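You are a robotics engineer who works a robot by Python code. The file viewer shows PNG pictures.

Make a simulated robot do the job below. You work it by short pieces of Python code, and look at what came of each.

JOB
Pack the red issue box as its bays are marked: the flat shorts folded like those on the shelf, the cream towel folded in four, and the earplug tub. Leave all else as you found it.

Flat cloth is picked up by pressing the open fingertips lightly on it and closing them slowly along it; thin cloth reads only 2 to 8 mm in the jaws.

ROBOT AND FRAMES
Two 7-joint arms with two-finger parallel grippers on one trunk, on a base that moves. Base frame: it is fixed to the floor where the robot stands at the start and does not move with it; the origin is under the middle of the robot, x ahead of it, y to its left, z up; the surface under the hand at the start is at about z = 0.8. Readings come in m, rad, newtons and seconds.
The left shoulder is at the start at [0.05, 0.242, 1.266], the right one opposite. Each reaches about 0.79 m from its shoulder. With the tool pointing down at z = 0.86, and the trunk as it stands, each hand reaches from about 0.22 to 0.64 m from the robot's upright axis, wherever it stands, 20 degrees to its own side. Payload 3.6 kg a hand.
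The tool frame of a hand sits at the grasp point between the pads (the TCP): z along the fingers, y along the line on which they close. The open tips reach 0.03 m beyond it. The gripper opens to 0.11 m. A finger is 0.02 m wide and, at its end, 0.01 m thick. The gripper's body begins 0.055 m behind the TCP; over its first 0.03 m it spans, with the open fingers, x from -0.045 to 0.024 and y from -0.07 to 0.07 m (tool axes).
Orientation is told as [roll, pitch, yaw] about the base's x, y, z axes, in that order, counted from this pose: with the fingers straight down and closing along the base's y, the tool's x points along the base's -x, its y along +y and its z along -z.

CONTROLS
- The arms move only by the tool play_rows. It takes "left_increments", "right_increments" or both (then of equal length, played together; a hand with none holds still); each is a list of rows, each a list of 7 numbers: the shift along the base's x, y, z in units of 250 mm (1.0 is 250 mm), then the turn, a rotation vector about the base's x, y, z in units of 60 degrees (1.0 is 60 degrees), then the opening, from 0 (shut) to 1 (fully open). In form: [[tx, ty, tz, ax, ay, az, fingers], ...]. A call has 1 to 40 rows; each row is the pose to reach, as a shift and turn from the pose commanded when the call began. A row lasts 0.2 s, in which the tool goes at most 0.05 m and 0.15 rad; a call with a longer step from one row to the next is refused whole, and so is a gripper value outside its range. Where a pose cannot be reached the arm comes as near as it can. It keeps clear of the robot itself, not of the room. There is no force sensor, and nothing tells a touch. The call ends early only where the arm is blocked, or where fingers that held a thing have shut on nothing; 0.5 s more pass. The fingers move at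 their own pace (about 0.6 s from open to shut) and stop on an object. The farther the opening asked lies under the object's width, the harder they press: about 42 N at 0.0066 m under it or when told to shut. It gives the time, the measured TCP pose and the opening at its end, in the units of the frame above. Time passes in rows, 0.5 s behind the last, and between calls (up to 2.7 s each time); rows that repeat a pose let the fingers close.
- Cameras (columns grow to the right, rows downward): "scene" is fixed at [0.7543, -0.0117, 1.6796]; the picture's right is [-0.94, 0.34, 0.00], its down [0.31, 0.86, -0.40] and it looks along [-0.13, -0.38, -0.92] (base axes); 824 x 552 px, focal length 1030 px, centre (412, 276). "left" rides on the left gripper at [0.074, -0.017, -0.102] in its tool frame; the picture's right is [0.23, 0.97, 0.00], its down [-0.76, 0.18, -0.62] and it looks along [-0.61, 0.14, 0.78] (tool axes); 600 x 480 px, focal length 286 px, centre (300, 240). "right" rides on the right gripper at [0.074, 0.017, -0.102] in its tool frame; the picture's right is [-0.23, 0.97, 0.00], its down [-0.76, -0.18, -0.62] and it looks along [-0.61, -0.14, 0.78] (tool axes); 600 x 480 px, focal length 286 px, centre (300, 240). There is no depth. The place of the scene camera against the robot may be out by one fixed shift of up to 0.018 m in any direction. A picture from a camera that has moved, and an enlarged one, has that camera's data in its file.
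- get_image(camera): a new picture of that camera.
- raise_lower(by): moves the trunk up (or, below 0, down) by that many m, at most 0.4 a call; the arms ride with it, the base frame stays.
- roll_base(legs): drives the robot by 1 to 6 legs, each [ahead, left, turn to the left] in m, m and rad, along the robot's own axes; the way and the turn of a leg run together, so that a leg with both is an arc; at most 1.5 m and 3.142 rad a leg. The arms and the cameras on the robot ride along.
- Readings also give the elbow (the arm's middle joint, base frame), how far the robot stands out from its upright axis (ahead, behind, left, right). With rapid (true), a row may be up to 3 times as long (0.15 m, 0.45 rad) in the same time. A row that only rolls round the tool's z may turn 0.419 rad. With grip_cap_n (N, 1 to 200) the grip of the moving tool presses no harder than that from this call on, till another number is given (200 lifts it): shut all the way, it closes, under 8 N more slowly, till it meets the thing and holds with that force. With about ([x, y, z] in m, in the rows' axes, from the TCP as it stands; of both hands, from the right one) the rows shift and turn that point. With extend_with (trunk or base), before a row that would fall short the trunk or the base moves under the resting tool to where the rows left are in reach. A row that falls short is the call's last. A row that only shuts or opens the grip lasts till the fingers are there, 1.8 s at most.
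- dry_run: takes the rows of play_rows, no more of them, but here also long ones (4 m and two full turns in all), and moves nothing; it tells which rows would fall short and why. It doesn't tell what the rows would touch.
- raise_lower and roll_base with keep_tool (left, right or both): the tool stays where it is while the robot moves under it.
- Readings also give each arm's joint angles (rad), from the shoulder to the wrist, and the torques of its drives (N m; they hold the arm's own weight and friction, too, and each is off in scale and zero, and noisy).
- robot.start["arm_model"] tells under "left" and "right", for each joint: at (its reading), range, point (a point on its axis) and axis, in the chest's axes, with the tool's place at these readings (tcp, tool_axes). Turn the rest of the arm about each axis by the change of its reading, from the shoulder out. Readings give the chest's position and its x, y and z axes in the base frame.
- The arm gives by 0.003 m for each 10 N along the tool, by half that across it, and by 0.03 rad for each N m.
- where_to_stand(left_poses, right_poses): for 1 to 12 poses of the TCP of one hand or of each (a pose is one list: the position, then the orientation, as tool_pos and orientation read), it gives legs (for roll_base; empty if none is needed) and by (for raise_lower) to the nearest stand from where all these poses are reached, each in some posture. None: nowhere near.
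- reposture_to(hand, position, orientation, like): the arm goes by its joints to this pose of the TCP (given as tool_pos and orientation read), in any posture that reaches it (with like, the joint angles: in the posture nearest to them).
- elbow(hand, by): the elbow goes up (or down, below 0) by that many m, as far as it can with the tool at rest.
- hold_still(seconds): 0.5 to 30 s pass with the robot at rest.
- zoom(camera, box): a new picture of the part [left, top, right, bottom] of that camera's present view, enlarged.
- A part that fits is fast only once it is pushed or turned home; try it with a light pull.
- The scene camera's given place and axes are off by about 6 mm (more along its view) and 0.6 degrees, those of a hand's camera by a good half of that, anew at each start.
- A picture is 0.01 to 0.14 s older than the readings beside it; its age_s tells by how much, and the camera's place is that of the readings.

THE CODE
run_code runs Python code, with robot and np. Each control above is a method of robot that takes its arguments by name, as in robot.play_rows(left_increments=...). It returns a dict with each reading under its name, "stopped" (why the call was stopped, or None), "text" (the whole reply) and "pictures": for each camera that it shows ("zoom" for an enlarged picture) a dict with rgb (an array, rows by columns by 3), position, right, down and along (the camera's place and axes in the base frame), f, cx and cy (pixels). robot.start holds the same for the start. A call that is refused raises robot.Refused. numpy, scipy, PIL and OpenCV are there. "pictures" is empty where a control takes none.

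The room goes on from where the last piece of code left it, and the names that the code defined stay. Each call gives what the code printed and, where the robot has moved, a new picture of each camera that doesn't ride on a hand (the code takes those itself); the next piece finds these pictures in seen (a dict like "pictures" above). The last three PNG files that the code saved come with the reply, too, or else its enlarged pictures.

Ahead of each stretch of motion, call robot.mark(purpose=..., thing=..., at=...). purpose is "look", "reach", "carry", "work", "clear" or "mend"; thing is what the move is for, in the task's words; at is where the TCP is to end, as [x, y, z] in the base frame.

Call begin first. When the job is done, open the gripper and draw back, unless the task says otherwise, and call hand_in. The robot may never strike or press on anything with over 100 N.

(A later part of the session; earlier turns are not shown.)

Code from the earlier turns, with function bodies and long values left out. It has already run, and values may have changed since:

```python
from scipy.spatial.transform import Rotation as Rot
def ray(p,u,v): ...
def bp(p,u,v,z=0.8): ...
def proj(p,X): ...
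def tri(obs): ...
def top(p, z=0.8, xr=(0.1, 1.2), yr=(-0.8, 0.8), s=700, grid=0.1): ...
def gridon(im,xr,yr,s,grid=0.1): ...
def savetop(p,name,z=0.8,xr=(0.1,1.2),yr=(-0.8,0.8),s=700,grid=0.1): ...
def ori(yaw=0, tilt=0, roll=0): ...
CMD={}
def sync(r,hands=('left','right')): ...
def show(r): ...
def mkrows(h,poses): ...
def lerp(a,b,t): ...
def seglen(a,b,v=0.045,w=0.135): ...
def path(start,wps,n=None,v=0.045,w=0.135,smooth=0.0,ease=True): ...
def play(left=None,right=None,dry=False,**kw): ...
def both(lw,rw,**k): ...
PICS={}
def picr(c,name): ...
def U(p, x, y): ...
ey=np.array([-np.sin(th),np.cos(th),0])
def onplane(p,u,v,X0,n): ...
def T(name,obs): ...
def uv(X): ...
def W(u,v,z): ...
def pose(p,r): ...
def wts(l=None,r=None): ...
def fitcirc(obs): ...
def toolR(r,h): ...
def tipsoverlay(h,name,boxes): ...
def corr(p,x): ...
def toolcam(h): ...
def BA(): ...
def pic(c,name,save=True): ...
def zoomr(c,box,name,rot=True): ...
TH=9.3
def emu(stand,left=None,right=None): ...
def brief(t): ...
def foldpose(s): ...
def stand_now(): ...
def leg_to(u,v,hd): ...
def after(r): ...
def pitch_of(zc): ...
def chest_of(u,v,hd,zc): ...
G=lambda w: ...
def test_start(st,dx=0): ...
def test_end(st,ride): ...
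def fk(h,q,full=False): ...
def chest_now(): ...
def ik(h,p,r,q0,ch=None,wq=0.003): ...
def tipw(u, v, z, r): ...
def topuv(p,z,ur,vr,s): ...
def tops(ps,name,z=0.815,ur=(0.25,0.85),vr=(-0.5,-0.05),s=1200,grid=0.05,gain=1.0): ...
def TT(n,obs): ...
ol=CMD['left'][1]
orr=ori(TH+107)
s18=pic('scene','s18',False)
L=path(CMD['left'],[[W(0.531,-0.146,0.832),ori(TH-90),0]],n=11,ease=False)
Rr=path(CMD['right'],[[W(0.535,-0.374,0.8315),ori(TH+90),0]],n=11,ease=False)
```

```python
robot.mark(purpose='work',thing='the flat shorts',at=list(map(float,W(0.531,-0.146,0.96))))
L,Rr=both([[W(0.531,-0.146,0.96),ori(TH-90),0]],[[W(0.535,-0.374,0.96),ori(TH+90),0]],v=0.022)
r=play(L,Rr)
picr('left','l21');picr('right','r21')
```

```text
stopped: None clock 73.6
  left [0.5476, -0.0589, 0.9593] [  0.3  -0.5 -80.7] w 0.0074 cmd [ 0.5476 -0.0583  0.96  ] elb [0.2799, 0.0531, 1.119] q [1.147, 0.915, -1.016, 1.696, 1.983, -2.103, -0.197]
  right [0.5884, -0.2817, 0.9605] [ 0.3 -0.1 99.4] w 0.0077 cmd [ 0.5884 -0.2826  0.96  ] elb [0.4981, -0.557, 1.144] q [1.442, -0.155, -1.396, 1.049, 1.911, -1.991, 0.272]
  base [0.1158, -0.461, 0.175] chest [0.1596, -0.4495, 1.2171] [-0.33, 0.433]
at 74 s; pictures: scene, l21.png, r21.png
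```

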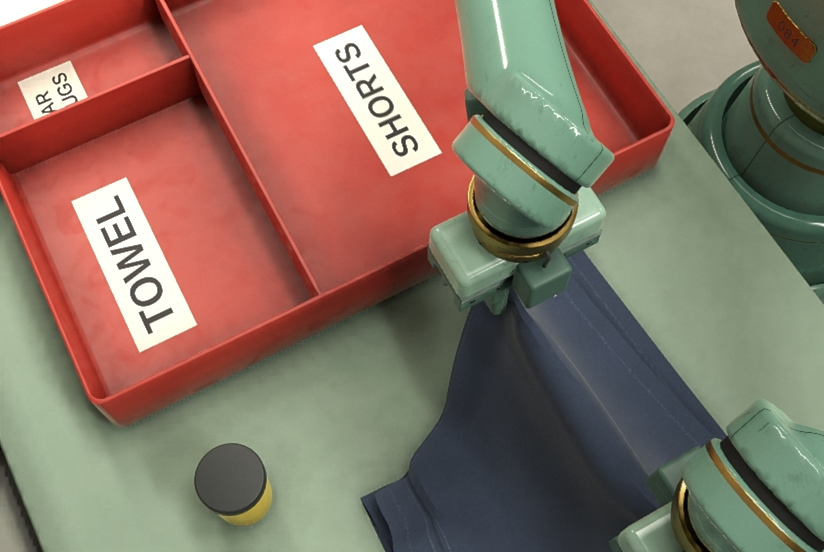

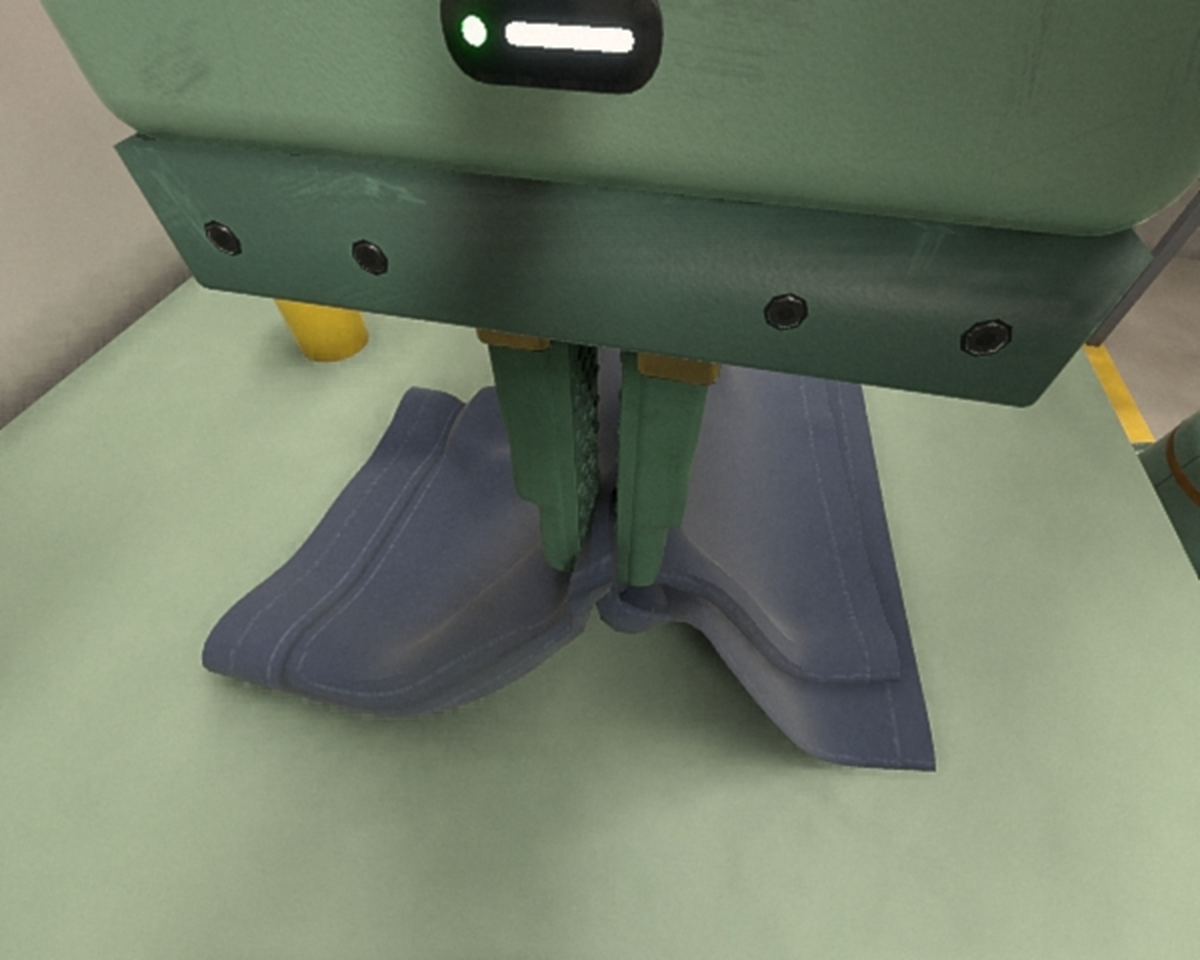

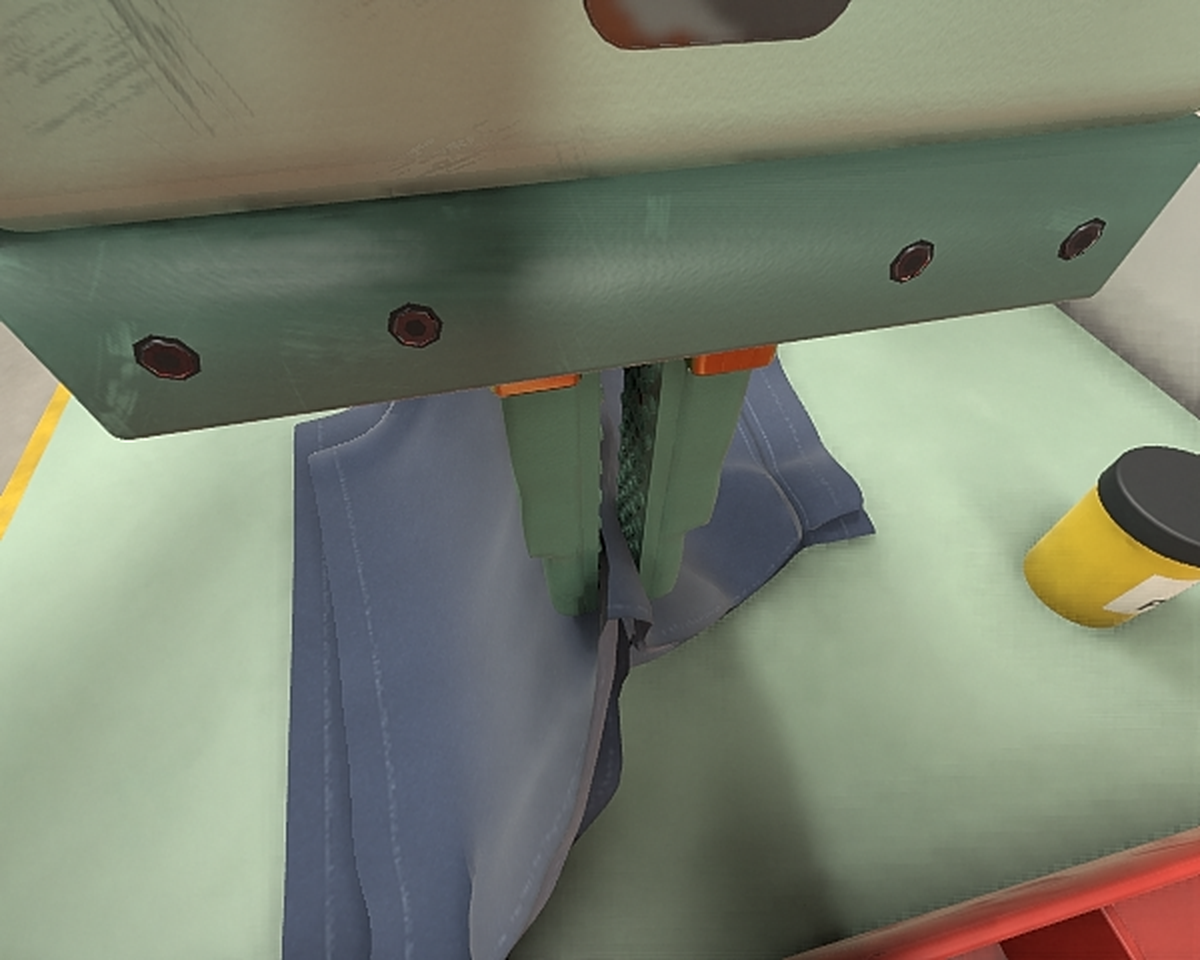

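```python
def pair(pts,du=0.004,dv=-0.228,g=0,**k):
    return both([[W(u,v,z),ori(TH-90),g] for u,v,z in pts],[[W(u+du,v+dv,z),ori(TH+90),g] for u,v,z in pts],**k)
L,Rr=pair([(0.531,-0.146,1.17),(0.55,-0.30,1.185),(0.575,-0.522,1.175)],v=0.028,smooth=2.5)
print(len(L))
r=play(L,Rr,dry=True)
if 'every row' in r['text']:
    robot.mark(purpose='carry',thing='the flat shorts',at=list(map(float,L[-1][0])))
    r=play(L,Rr)
    picr('left','l22');picr('right','r22')
```

```text
25
every row is in reach
stopped: None clock 79.1
  left [0.6523, -0.4238, 1.175] [ -0.2  -0.3 -80.6] w 0.0074 cmd [ 0.6518 -0.4222  1.175 ] elb [0.4391, -0.242, 1.2879] q [1.922, -0.185, -1.374, 0.771, 2.48, -2.321, 0.258]
  right [0.6921, -0.6461, 1.1749] [ 0.1 -0.5 99.3] w 0.0077 cmd [ 0.6926 -0.6466  1.175 ] elb [0.4921, -0.8328, 1.2661] q [1.883, 0.756, -1.374, 1.407, 2.618, -2.459, 0.077]
  base [0.1158, -0.461, 0.175] chest [0.16, -0.45, 1.2163] [-0.33, 0.433]
at 80 s; pictures: scene, l22.png, r22.png
```

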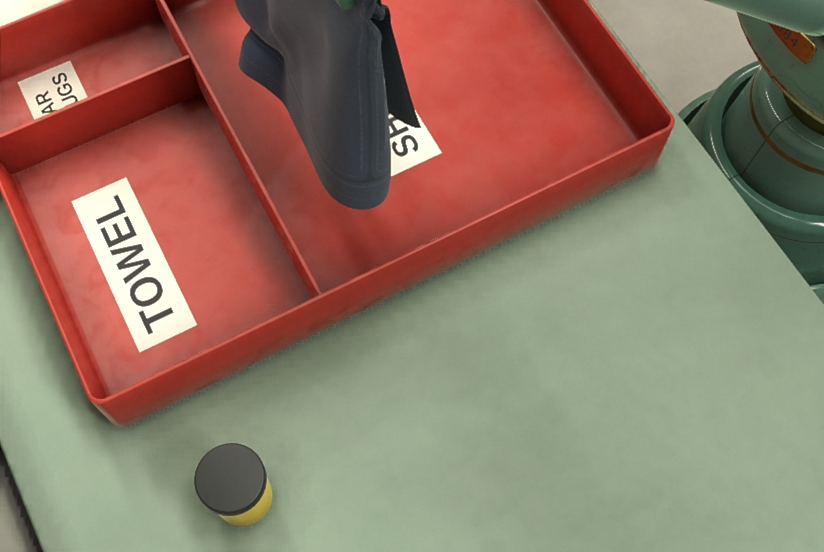

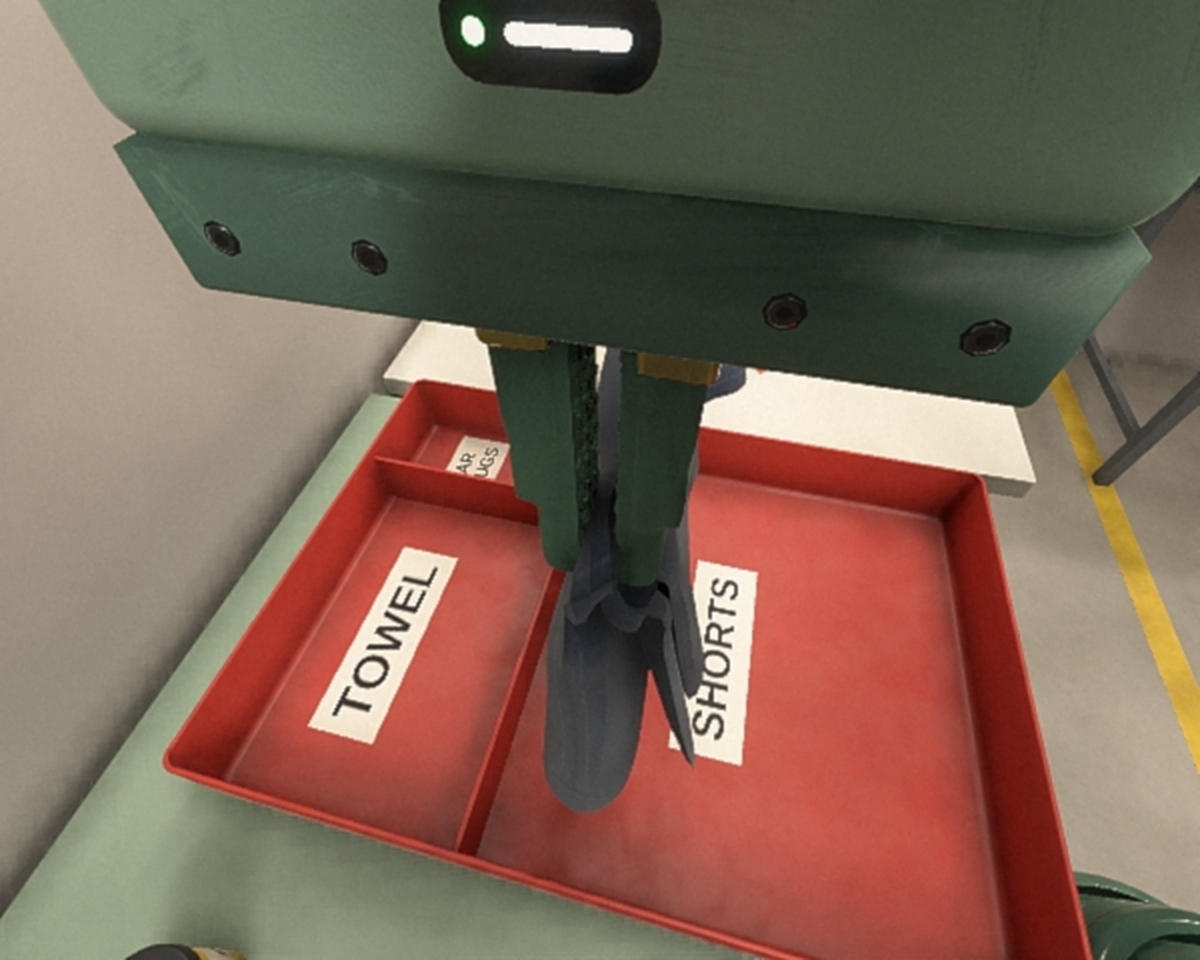

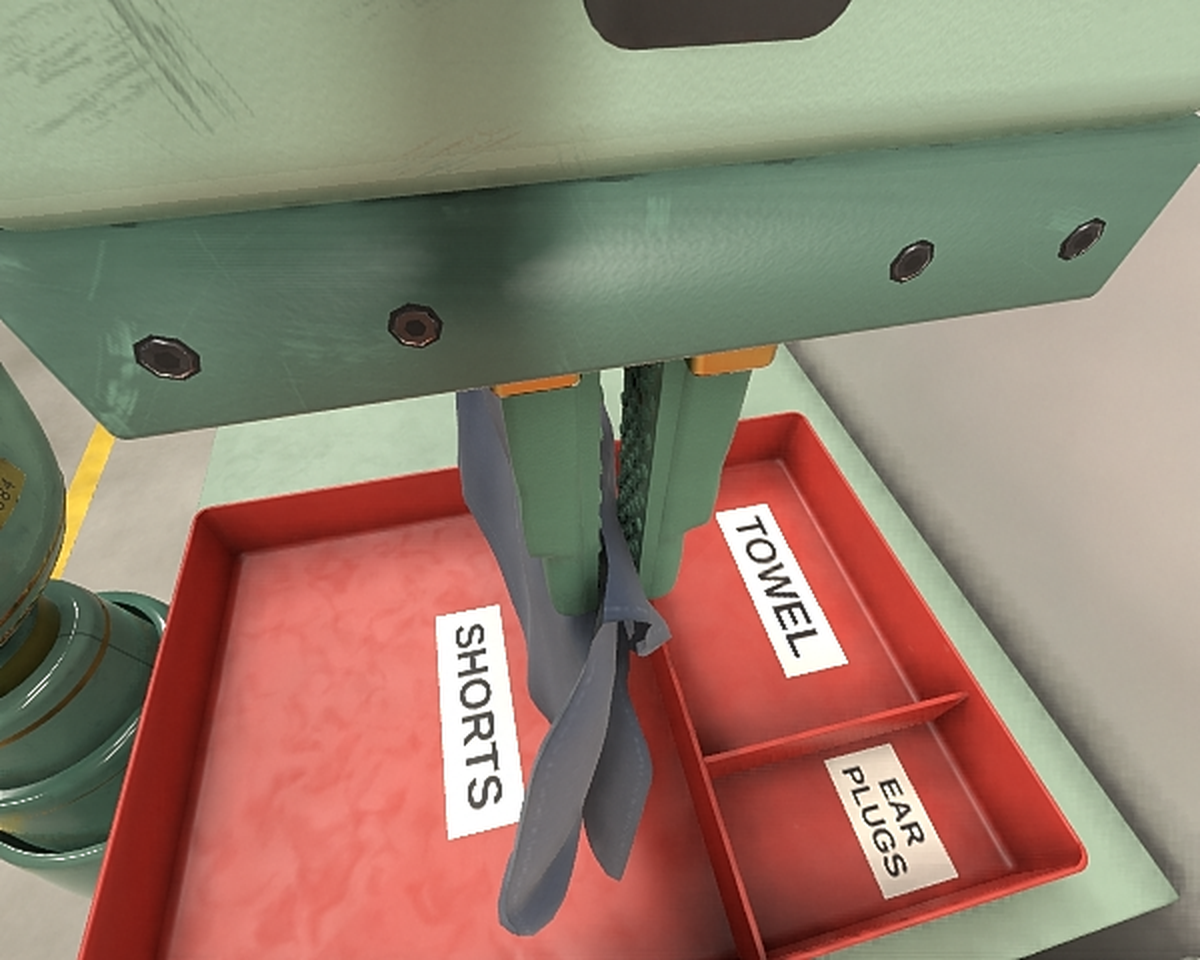

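```python
s22=pic('scene','s22',False);l22,r22=PICS['l22'],PICS['r22']
TT('waist fold end',[(s22,362,208),U(l22,585,811)])
TT('inner hem',[(s22,420,126),U(l22,695,768)])
for n,o,zs in [('waist R',(s22,240,66),(0.92,0.94)),('hem top',U(r22,522,935),(0.96,0.98,1.0)),('hem bot',U(r22,620,880),(0.96,0.98)),('w',U(r22,651,770),(0.92,0.96,1.0)),('innertop',U(l22,695,695),(0.96,0.98)),('near',U(r22,458,400),(0.96,0.98))]:
    print(n,[uv(bp(*o,z)) for z in zs])
print([uv(bp(*U(r22,*q),0.804)) for q in [(436,616),(449,839),(240,553)]],[uv(bp(*U(l22,*q),0.804)) for q in [(757,572),(742,766),(945,519)]])
```

```text
waist fold end [ 0.586 -0.503  0.899] [0.0074 0.0074]
inner hem [ 0.529 -0.521  0.96 ] [0.0012 0.0012]
waist R [array([ 0.626, -0.671,  0.92 ]), array([ 0.629, -0.657,  0.94 ])]
hem top [array([ 0.53 , -0.806,  0.96 ]), array([ 0.532, -0.807,  0.98 ]), array([ 0.534, -0.808,  1.   ])]
hem bot [array([ 0.575, -0.798,  0.96 ]), array([ 0.574, -0.799,  0.98 ])]
w [array([ 0.606, -0.75 ,  0.92 ]), array([ 0.601, -0.758,  0.96 ]), array([ 0.596, -0.766,  1.   ])]
innertop [array([ 0.532, -0.556,  0.96 ]), array([ 0.534, -0.549,  0.98 ])]
near [array([ 0.53 , -0.468,  0.96 ]), array([ 0.532, -0.491,  0.98 ])]
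[array([ 0.474, -0.565,  0.804]), array([ 0.473, -0.737,  0.804]), array([ 0.297, -0.457,  0.804])] [array([ 0.478, -0.739,  0.804]), array([ 0.478, -0.568,  0.804]), array([ 0.299, -0.843,  0.804])]
at 82 s; pictures: none, as the robot has not moved
```

```python
def lean(r,a): return Rot.from_rotvec(-ey*np.radians(a))*r   # fingers lean toward +u
def pairt(pts,du=0.004,dv=-0.228,g=0,**k):
    l=[];rr=[]
    for u,v,z,a in pts:
        ol=lean(ori(TH-90),a);orr=lean(ori(TH+90),a)
        l.append([tipw(u,v,z,ol),ol,g]);rr.append([tipw(u+du,v+dv,z,orr),orr,g])
    return both(l,rr,**k)
V=-0.519
for a in (25,32):
    L,Rr=pairt([(0.675,V,1.125,a),(0.668,V,1.07,a),(0.635,V,1.02,a),(0.60,V,0.987,a),(0.54,V,0.957,25),(0.45,V,0.895,22)],v=0.022,smooth=1)
    print(len(L));play(L,Rr,dry=True)
```

```text
23
every row is in reach
23
every row is in reach
at 82 s; pictures: scene
```

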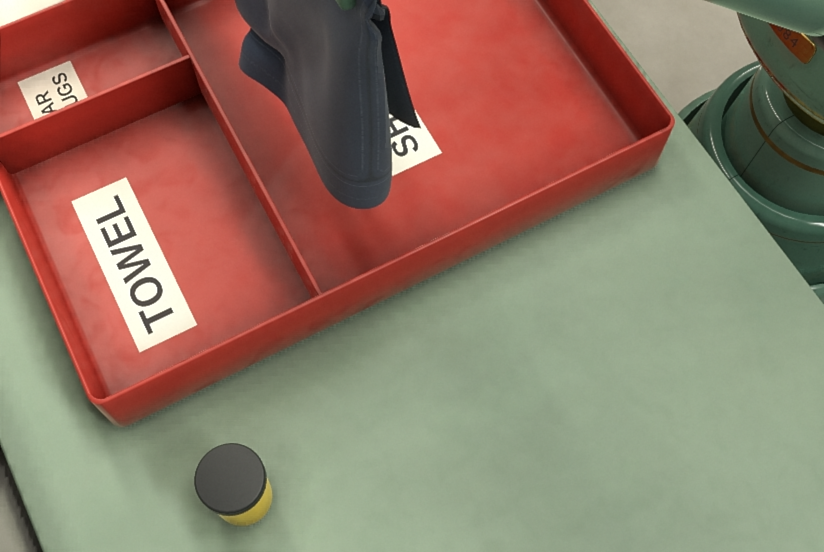

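```python
a=25
L,Rr=pairt([(0.672,V,1.125,a),(0.664,V,1.07,a),(0.632,V,1.02,a),(0.597,V,0.987,a),(0.54,V,0.957,25),(0.47,V,0.912,23)],v=0.022,smooth=1)
robot.mark(purpose='carry',thing='the flat shorts',at=list(map(float,L[-1][0])))
r=play(L,Rr)
picr('left','l23');picr('right','r23')
```

```text
stopped: None clock 87.0
  left [0.5363, -0.4403, 0.94] [ 23.2  -0.4 -80.9] w 0.007 cmd [ 0.5361 -0.4381  0.9396] elb [0.442, -0.1661, 1.1628] q [1.543, 0.054, -1.751, 1.806, 1.552, -1.82, 0.808]
  right [0.5764, -0.6618, 0.9402] [-22.8  -0.5  99.4] w 0.0077 cmd [ 0.5769 -0.6625  0.9396] elb [0.3829, -0.9379, 1.1269] q [0.955, 1.176, -1.119, 2.299, 1.356, -1.642, 0.03]
  base [0.1158, -0.461, 0.175] chest [0.1596, -0.45, 1.2167] [-0.33, 0.433]
at 88 s; pictures: scene, l23.png, r23.png
```

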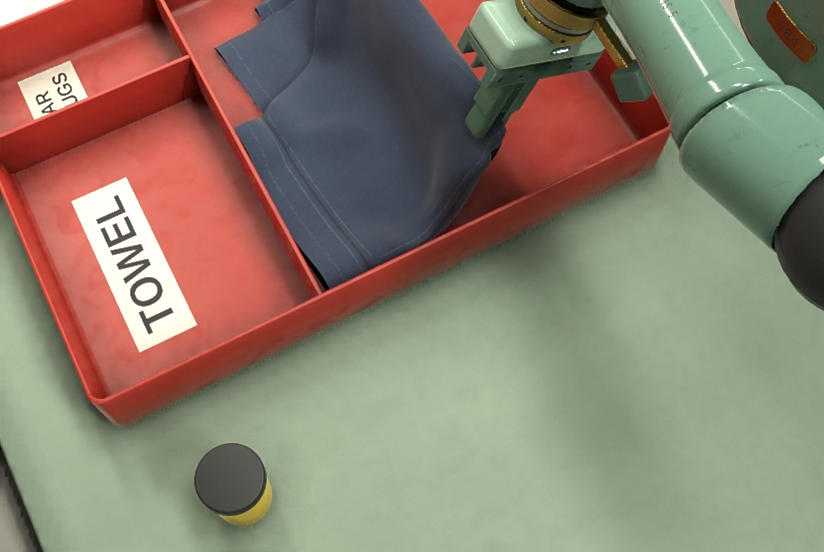

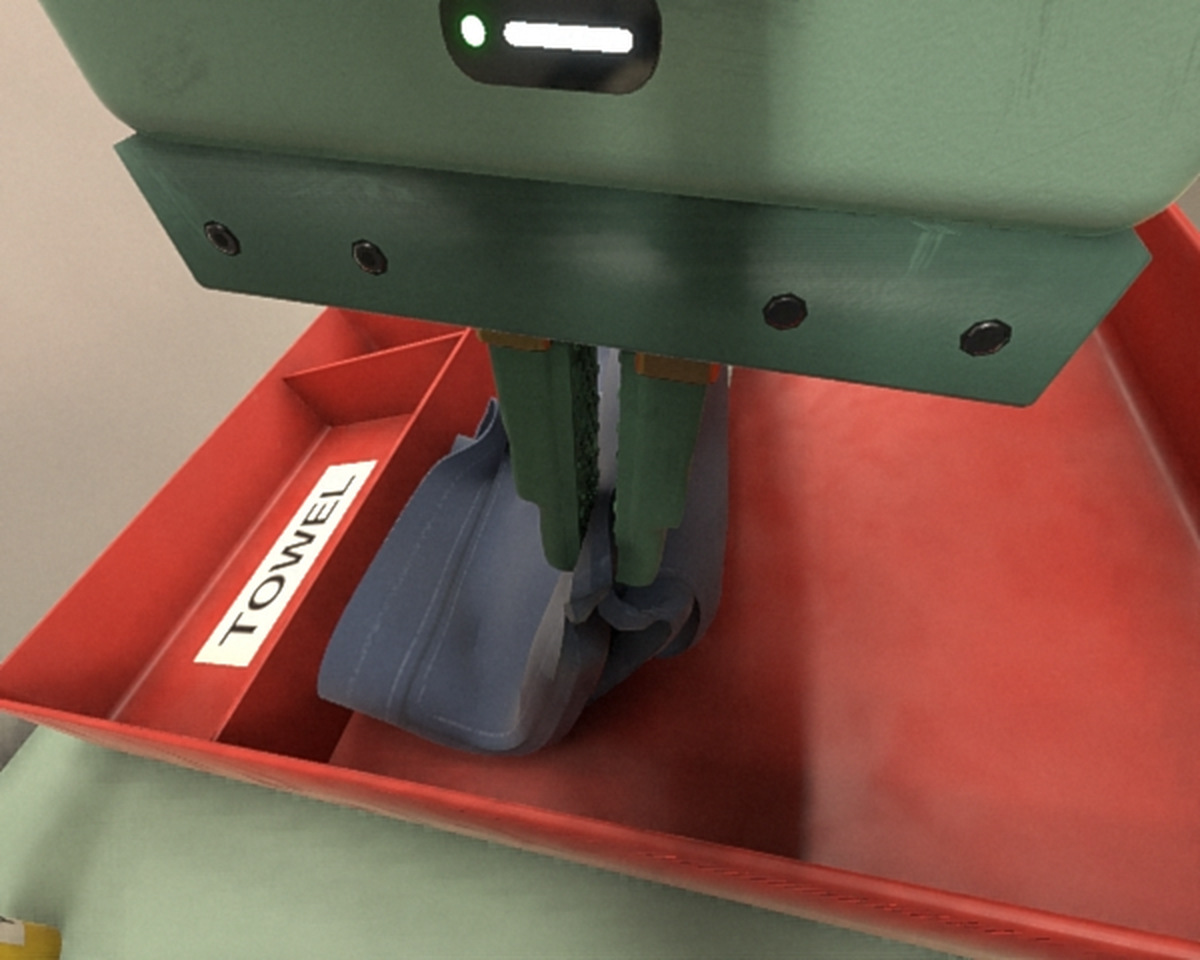

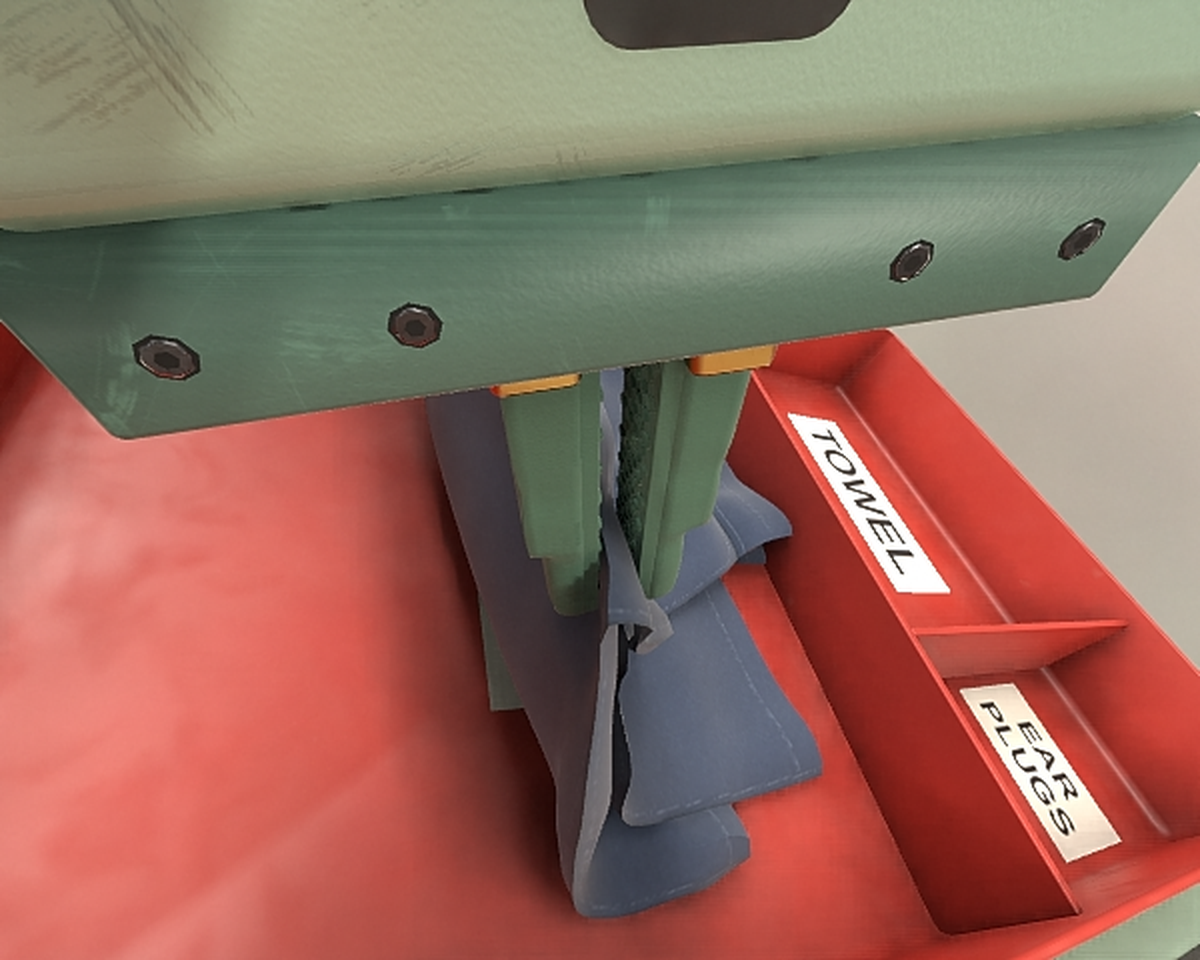

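```python
L,Rr=pairt([(0.425,V,0.87,21),(0.385,V,0.834,20)],v=0.02,smooth=0.5)
r=play(L,Rr,dry=True)
if 'every row' in r['text']:
    robot.mark(purpose='carry',thing='the flat shorts',at=list(map(float,L[-1][0])))
    r=play(L,Rr)
    picr('left','l24');picr('right','r24')
```

```text
every row is in reach
stopped: None clock 89.7
  left [0.4542, -0.4539, 0.8633] [ 20.2  -0.3 -81. ] w 0.007 cmd [ 0.4537 -0.4516  0.8622] elb [0.4321, -0.1861, 1.1128] q [1.395, -0.007, -1.913, 1.895, 1.415, -1.819, 1.026]
  right [0.4946, -0.6748, 0.8629] [-20.2  -0.4  99.5] w 0.0077 cmd [ 0.4945 -0.676   0.8622] elb [0.345, -0.954, 1.1141] q [0.693, 1.248, -1.239, 2.407, 0.993, -1.489, 0.129]
  base [0.1158, -0.461, 0.175] chest [0.1596, -0.4501, 1.2167] [-0.33, 0.433]
at 90 s; pictures: scene, l24.png, r24.png
```

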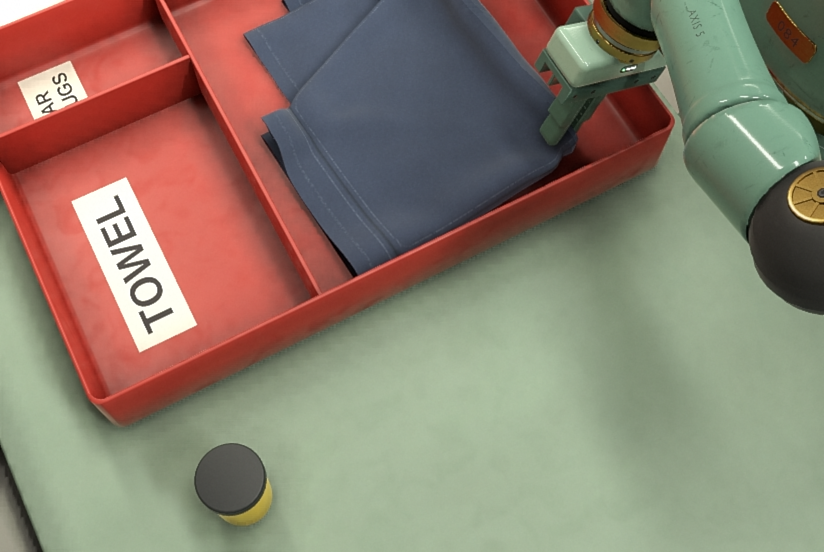

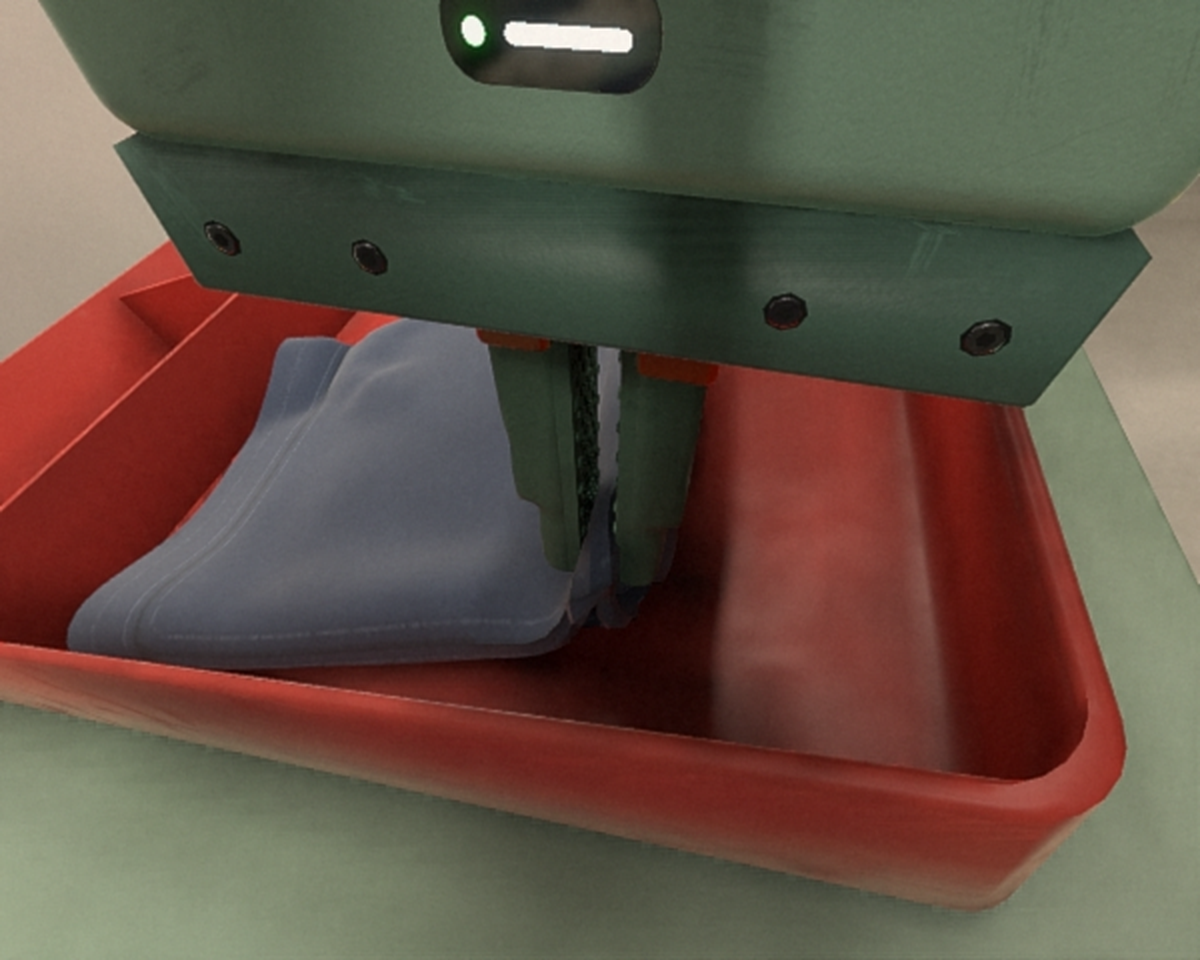

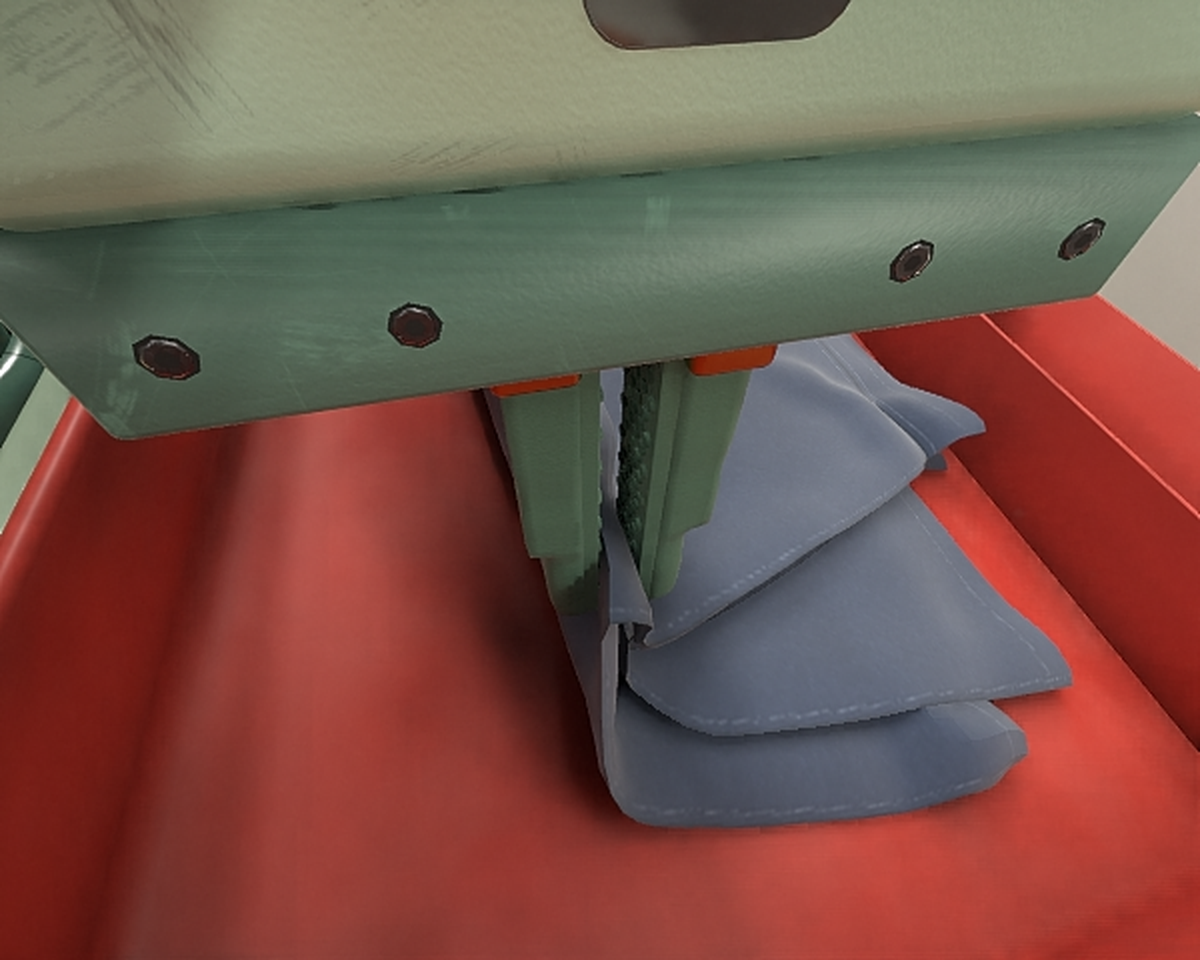

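```python
L,Rr=pairt([(0.378,V,0.838,19)],g=G(0.038),n=4,ease=False)
def cont(L,Rr,lw,rw,**k):
    n=max(len(path(L[-1],lw,**k)),len(path(Rr[-1],rw,**k))); return L+path(L[-1],lw,n=n,**k),Rr+path(Rr[-1],rw,n=n,**k)
ol=lean(ori(TH-90),12);orr=lean(ori(TH+90),12)
L,Rr=cont(L,Rr,[[tipw(0.368,V,0.885,ol),ol,G(0.04)],[W(0.43,-0.46,1.06),ori(TH-85),G(0.08)]],[[tipw(0.372,V-0.228,0.885,orr),orr,G(0.04)],[W(0.45,-0.76,1.06),ori(TH+85),G(0.08)]],v=0.035,smooth=1)
r=play(L,Rr,dry=True)
if 'every row' in r['text']:
    robot.mark(purpose='clear',thing='the flat shorts',at=list(map(float,L[-1][0])))
    r=play(L,Rr)
    picr('left','l25');picr('right','r25')
```

```text
Traceback (most recent call last):
  File "code58", line 2, in <module>
    L,Rr=pairt([(0.378,V,0.838,19)],g=G(0.038),n=4,ease=False)
         ~~~~~^^^^^^^^^^^^^^^^^^^^^^^^^^^^^^^^^^^^^^^^^^^^^^^^
  File "code55", line 8, in pairt
    return both(l,rr,**k)
  File "code4", line 55, in both
    return path(CMD['left'],lw,n=n,**k),path(CMD['right'],rw,n=n,**k)
           ~~~~^^^^^^^^^^^^^^^^^^^^^^^^
TypeError: path() got multiple values for keyword argument 'n'
at 90 s; pictures: none, as the robot has not moved
```

```python
def both(lw,rw,n=None,**k):
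    if n is None: n=max(len(path(CMD['left'],lw,**k)),len(path(CMD['right'],rw,**k)))
    return path(CMD['left'],lw,n=n,**k),path(CMD['right'],rw,n=n,**k)
def cont(L,Rr,lw,rw,n=None,**k):
    if n is None: n=max(len(path(L[-1],lw,**k)),len(path(Rr[-1],rw,**k)))
    return L+path(L[-1],lw,n=n,**k),Rr+path(Rr[-1],rw,n=n,**k)
L,Rr=pairt([(0.378,V,0.838,19)],g=G(0.038),n=4,ease=False)
ol=lean(ori(TH-90),12);orr=lean(ori(TH+90),12)
L,Rr=cont(L,Rr,[[tipw(0.368,V,0.885,ol),ol,G(0.04)],[W(0.43,-0.46,1.06),ori(TH-85),G(0.08)]],[[tipw(0.372,V-0.228,0.885,orr),orr,G(0.04)],[W(0.45,-0.76,1.06),ori(TH+85),G(0.08)]],v=0.035,smooth=1)
r=play(L,Rr,dry=True)
if 'every row' in r['text']:
    robot.mark(purpose='clear',thing='the flat shorts',at=list(map(float,L[-1][0])))
    r=play(L,Rr)
    picr('left','l25');picr('right','r25')
```

```text
every row is in reach
stopped: None clock 93.5
  left [0.4987, -0.3838, 1.06] [  0.1  -0.2 -75.9] w 0.0802 cmd [ 0.4987 -0.3845  1.06  ] elb [0.4299, -0.1021, 1.2419] q [1.778, 0.265, -1.546, 1.873, 2.29, -1.934, 0.737]
  right [0.5666, -0.6776, 1.0603] [-0.1  0.  94.4] w 0.0806 cmd [ 0.5669 -0.6773  1.06  ] elb [0.4242, -0.9211, 1.1851] q [1.433, 1.117, -1.136, 2.112, 2.388, -2.258, 0.311]
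  base [0.1158, -0.461, 0.175] chest [0.1597, -0.4499, 1.2166] [-0.33, 0.433]
at 94 s; pictures: scene, l25.png, r25.png
```

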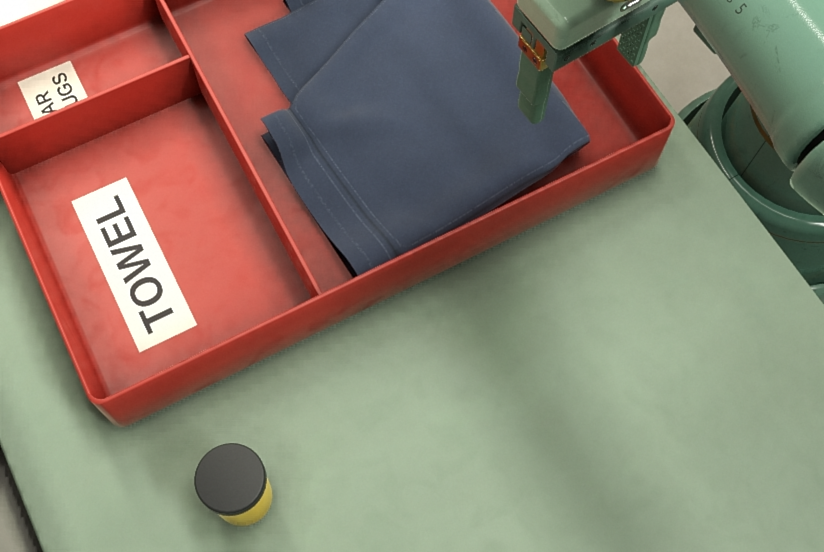

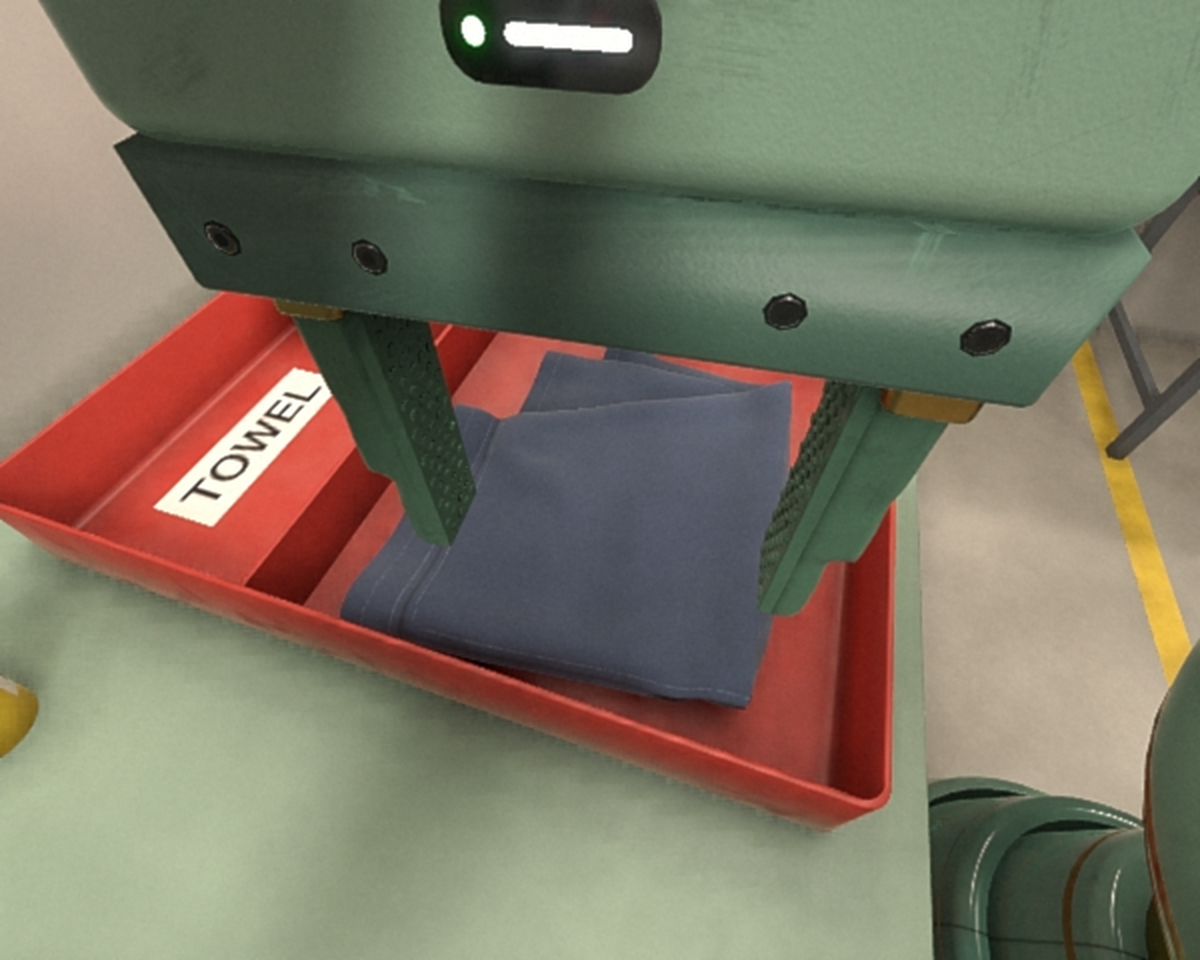

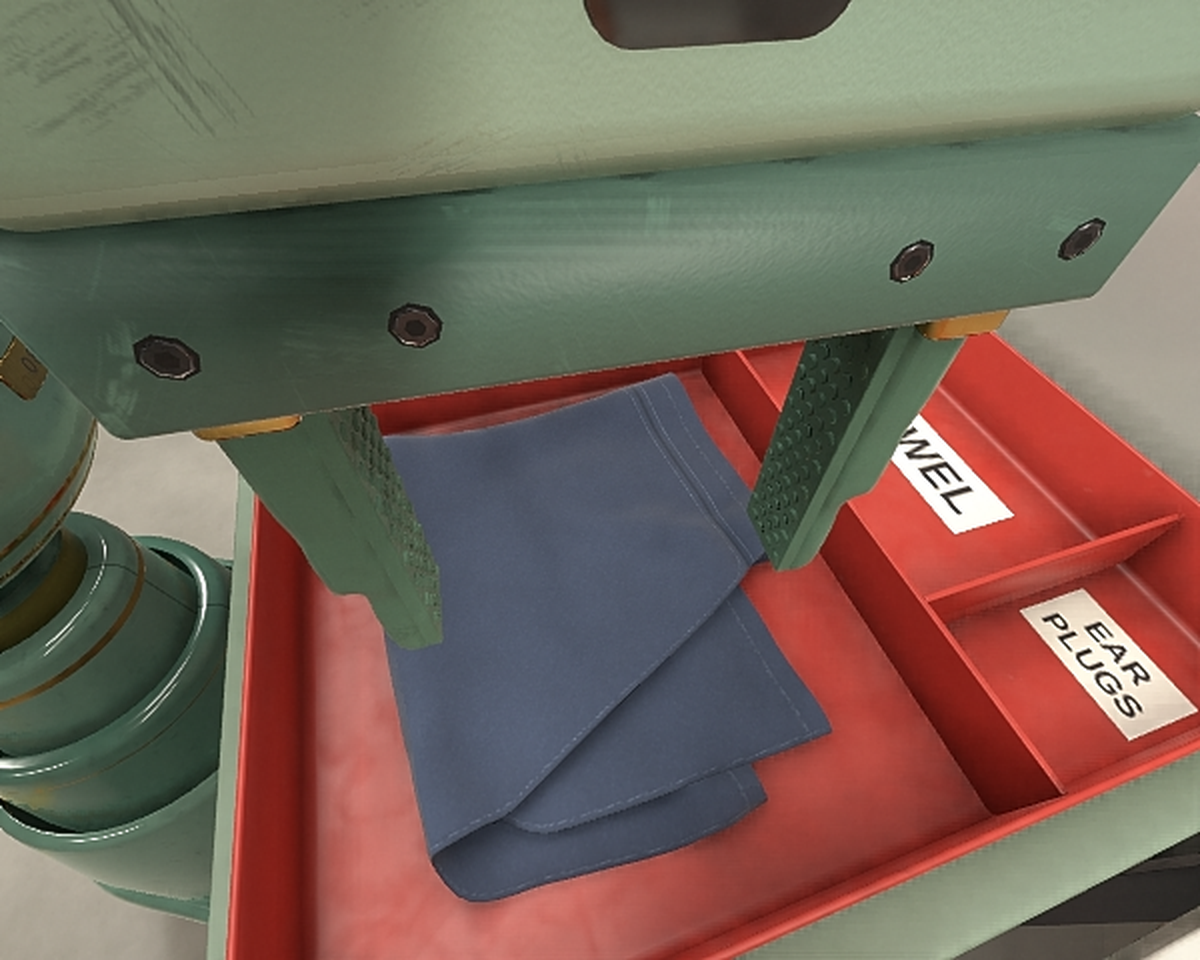

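```python
s25=pic('scene','s25',False)
tops([s25,PICS['r25']],'t.png',z=0.818,ur=(0.27,0.70),vr=(-0.88,-0.44),s=1500,gain=1.2)
tops([PICS['l1c'],PICS['l3c'],PICS['l2c']],'t2.png',z=0.812,ur=(0.45,0.92),vr=(0.12,0.56),s=1250)
```

```text
at 94 s; pictures: t.png, t2.png
```

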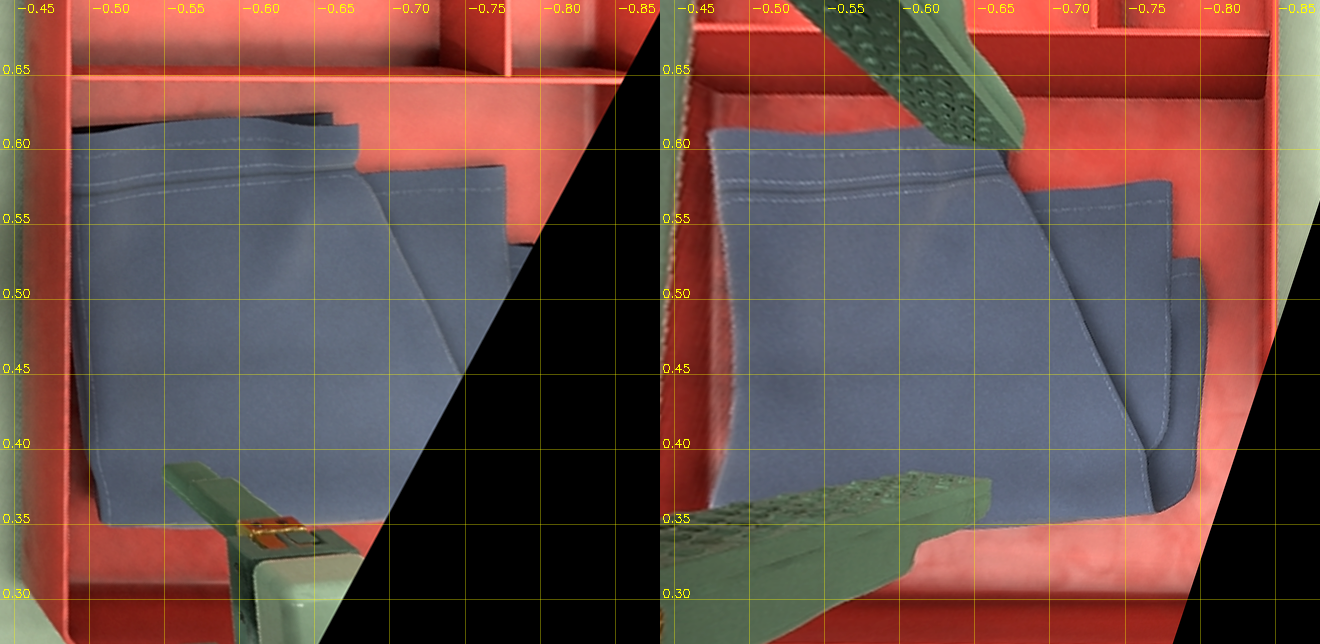

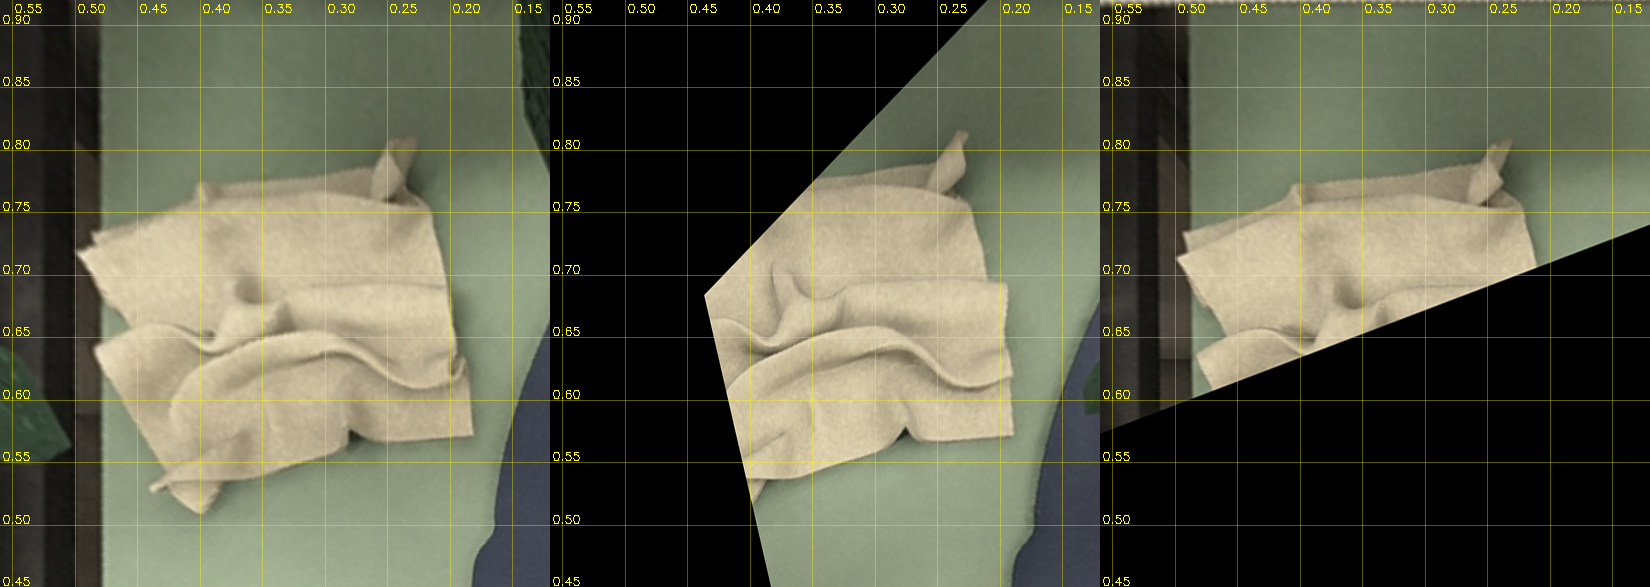

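```python
zoomr('right',[380,720,680,960],'z1');zoomr('right',[620,680,900,904],'z2')
r25=PICS['r25']
TT('upper hem corner',[(s25,246,33),U(r25,831,732),U(PICS['l25'],548,352)])
TT('lower hem corner',[(s25,284,0),U(r25,767,800)])
TT('fold top corner',[U(r25,432,855),U(PICS['l25'],790,383)])
print(uv(bp(*U(r25,767,800),0.808)),uv(bp(*U(r25,470,900),0.808)))
```

```text
upper hem corner [ 0.586 -0.78   0.811] [0.0016 0.0047 0.004 ]
lower hem corner [ 0.532 -0.801  0.81 ] [0.0027 0.0027]
fold top corner [ 0.366 -0.773  0.839] [0.0032 0.0032]
[ 0.531 -0.799  0.808] [ 0.372 -0.792  0.808]
at 94 s; pictures: z1.png, z2.png
```

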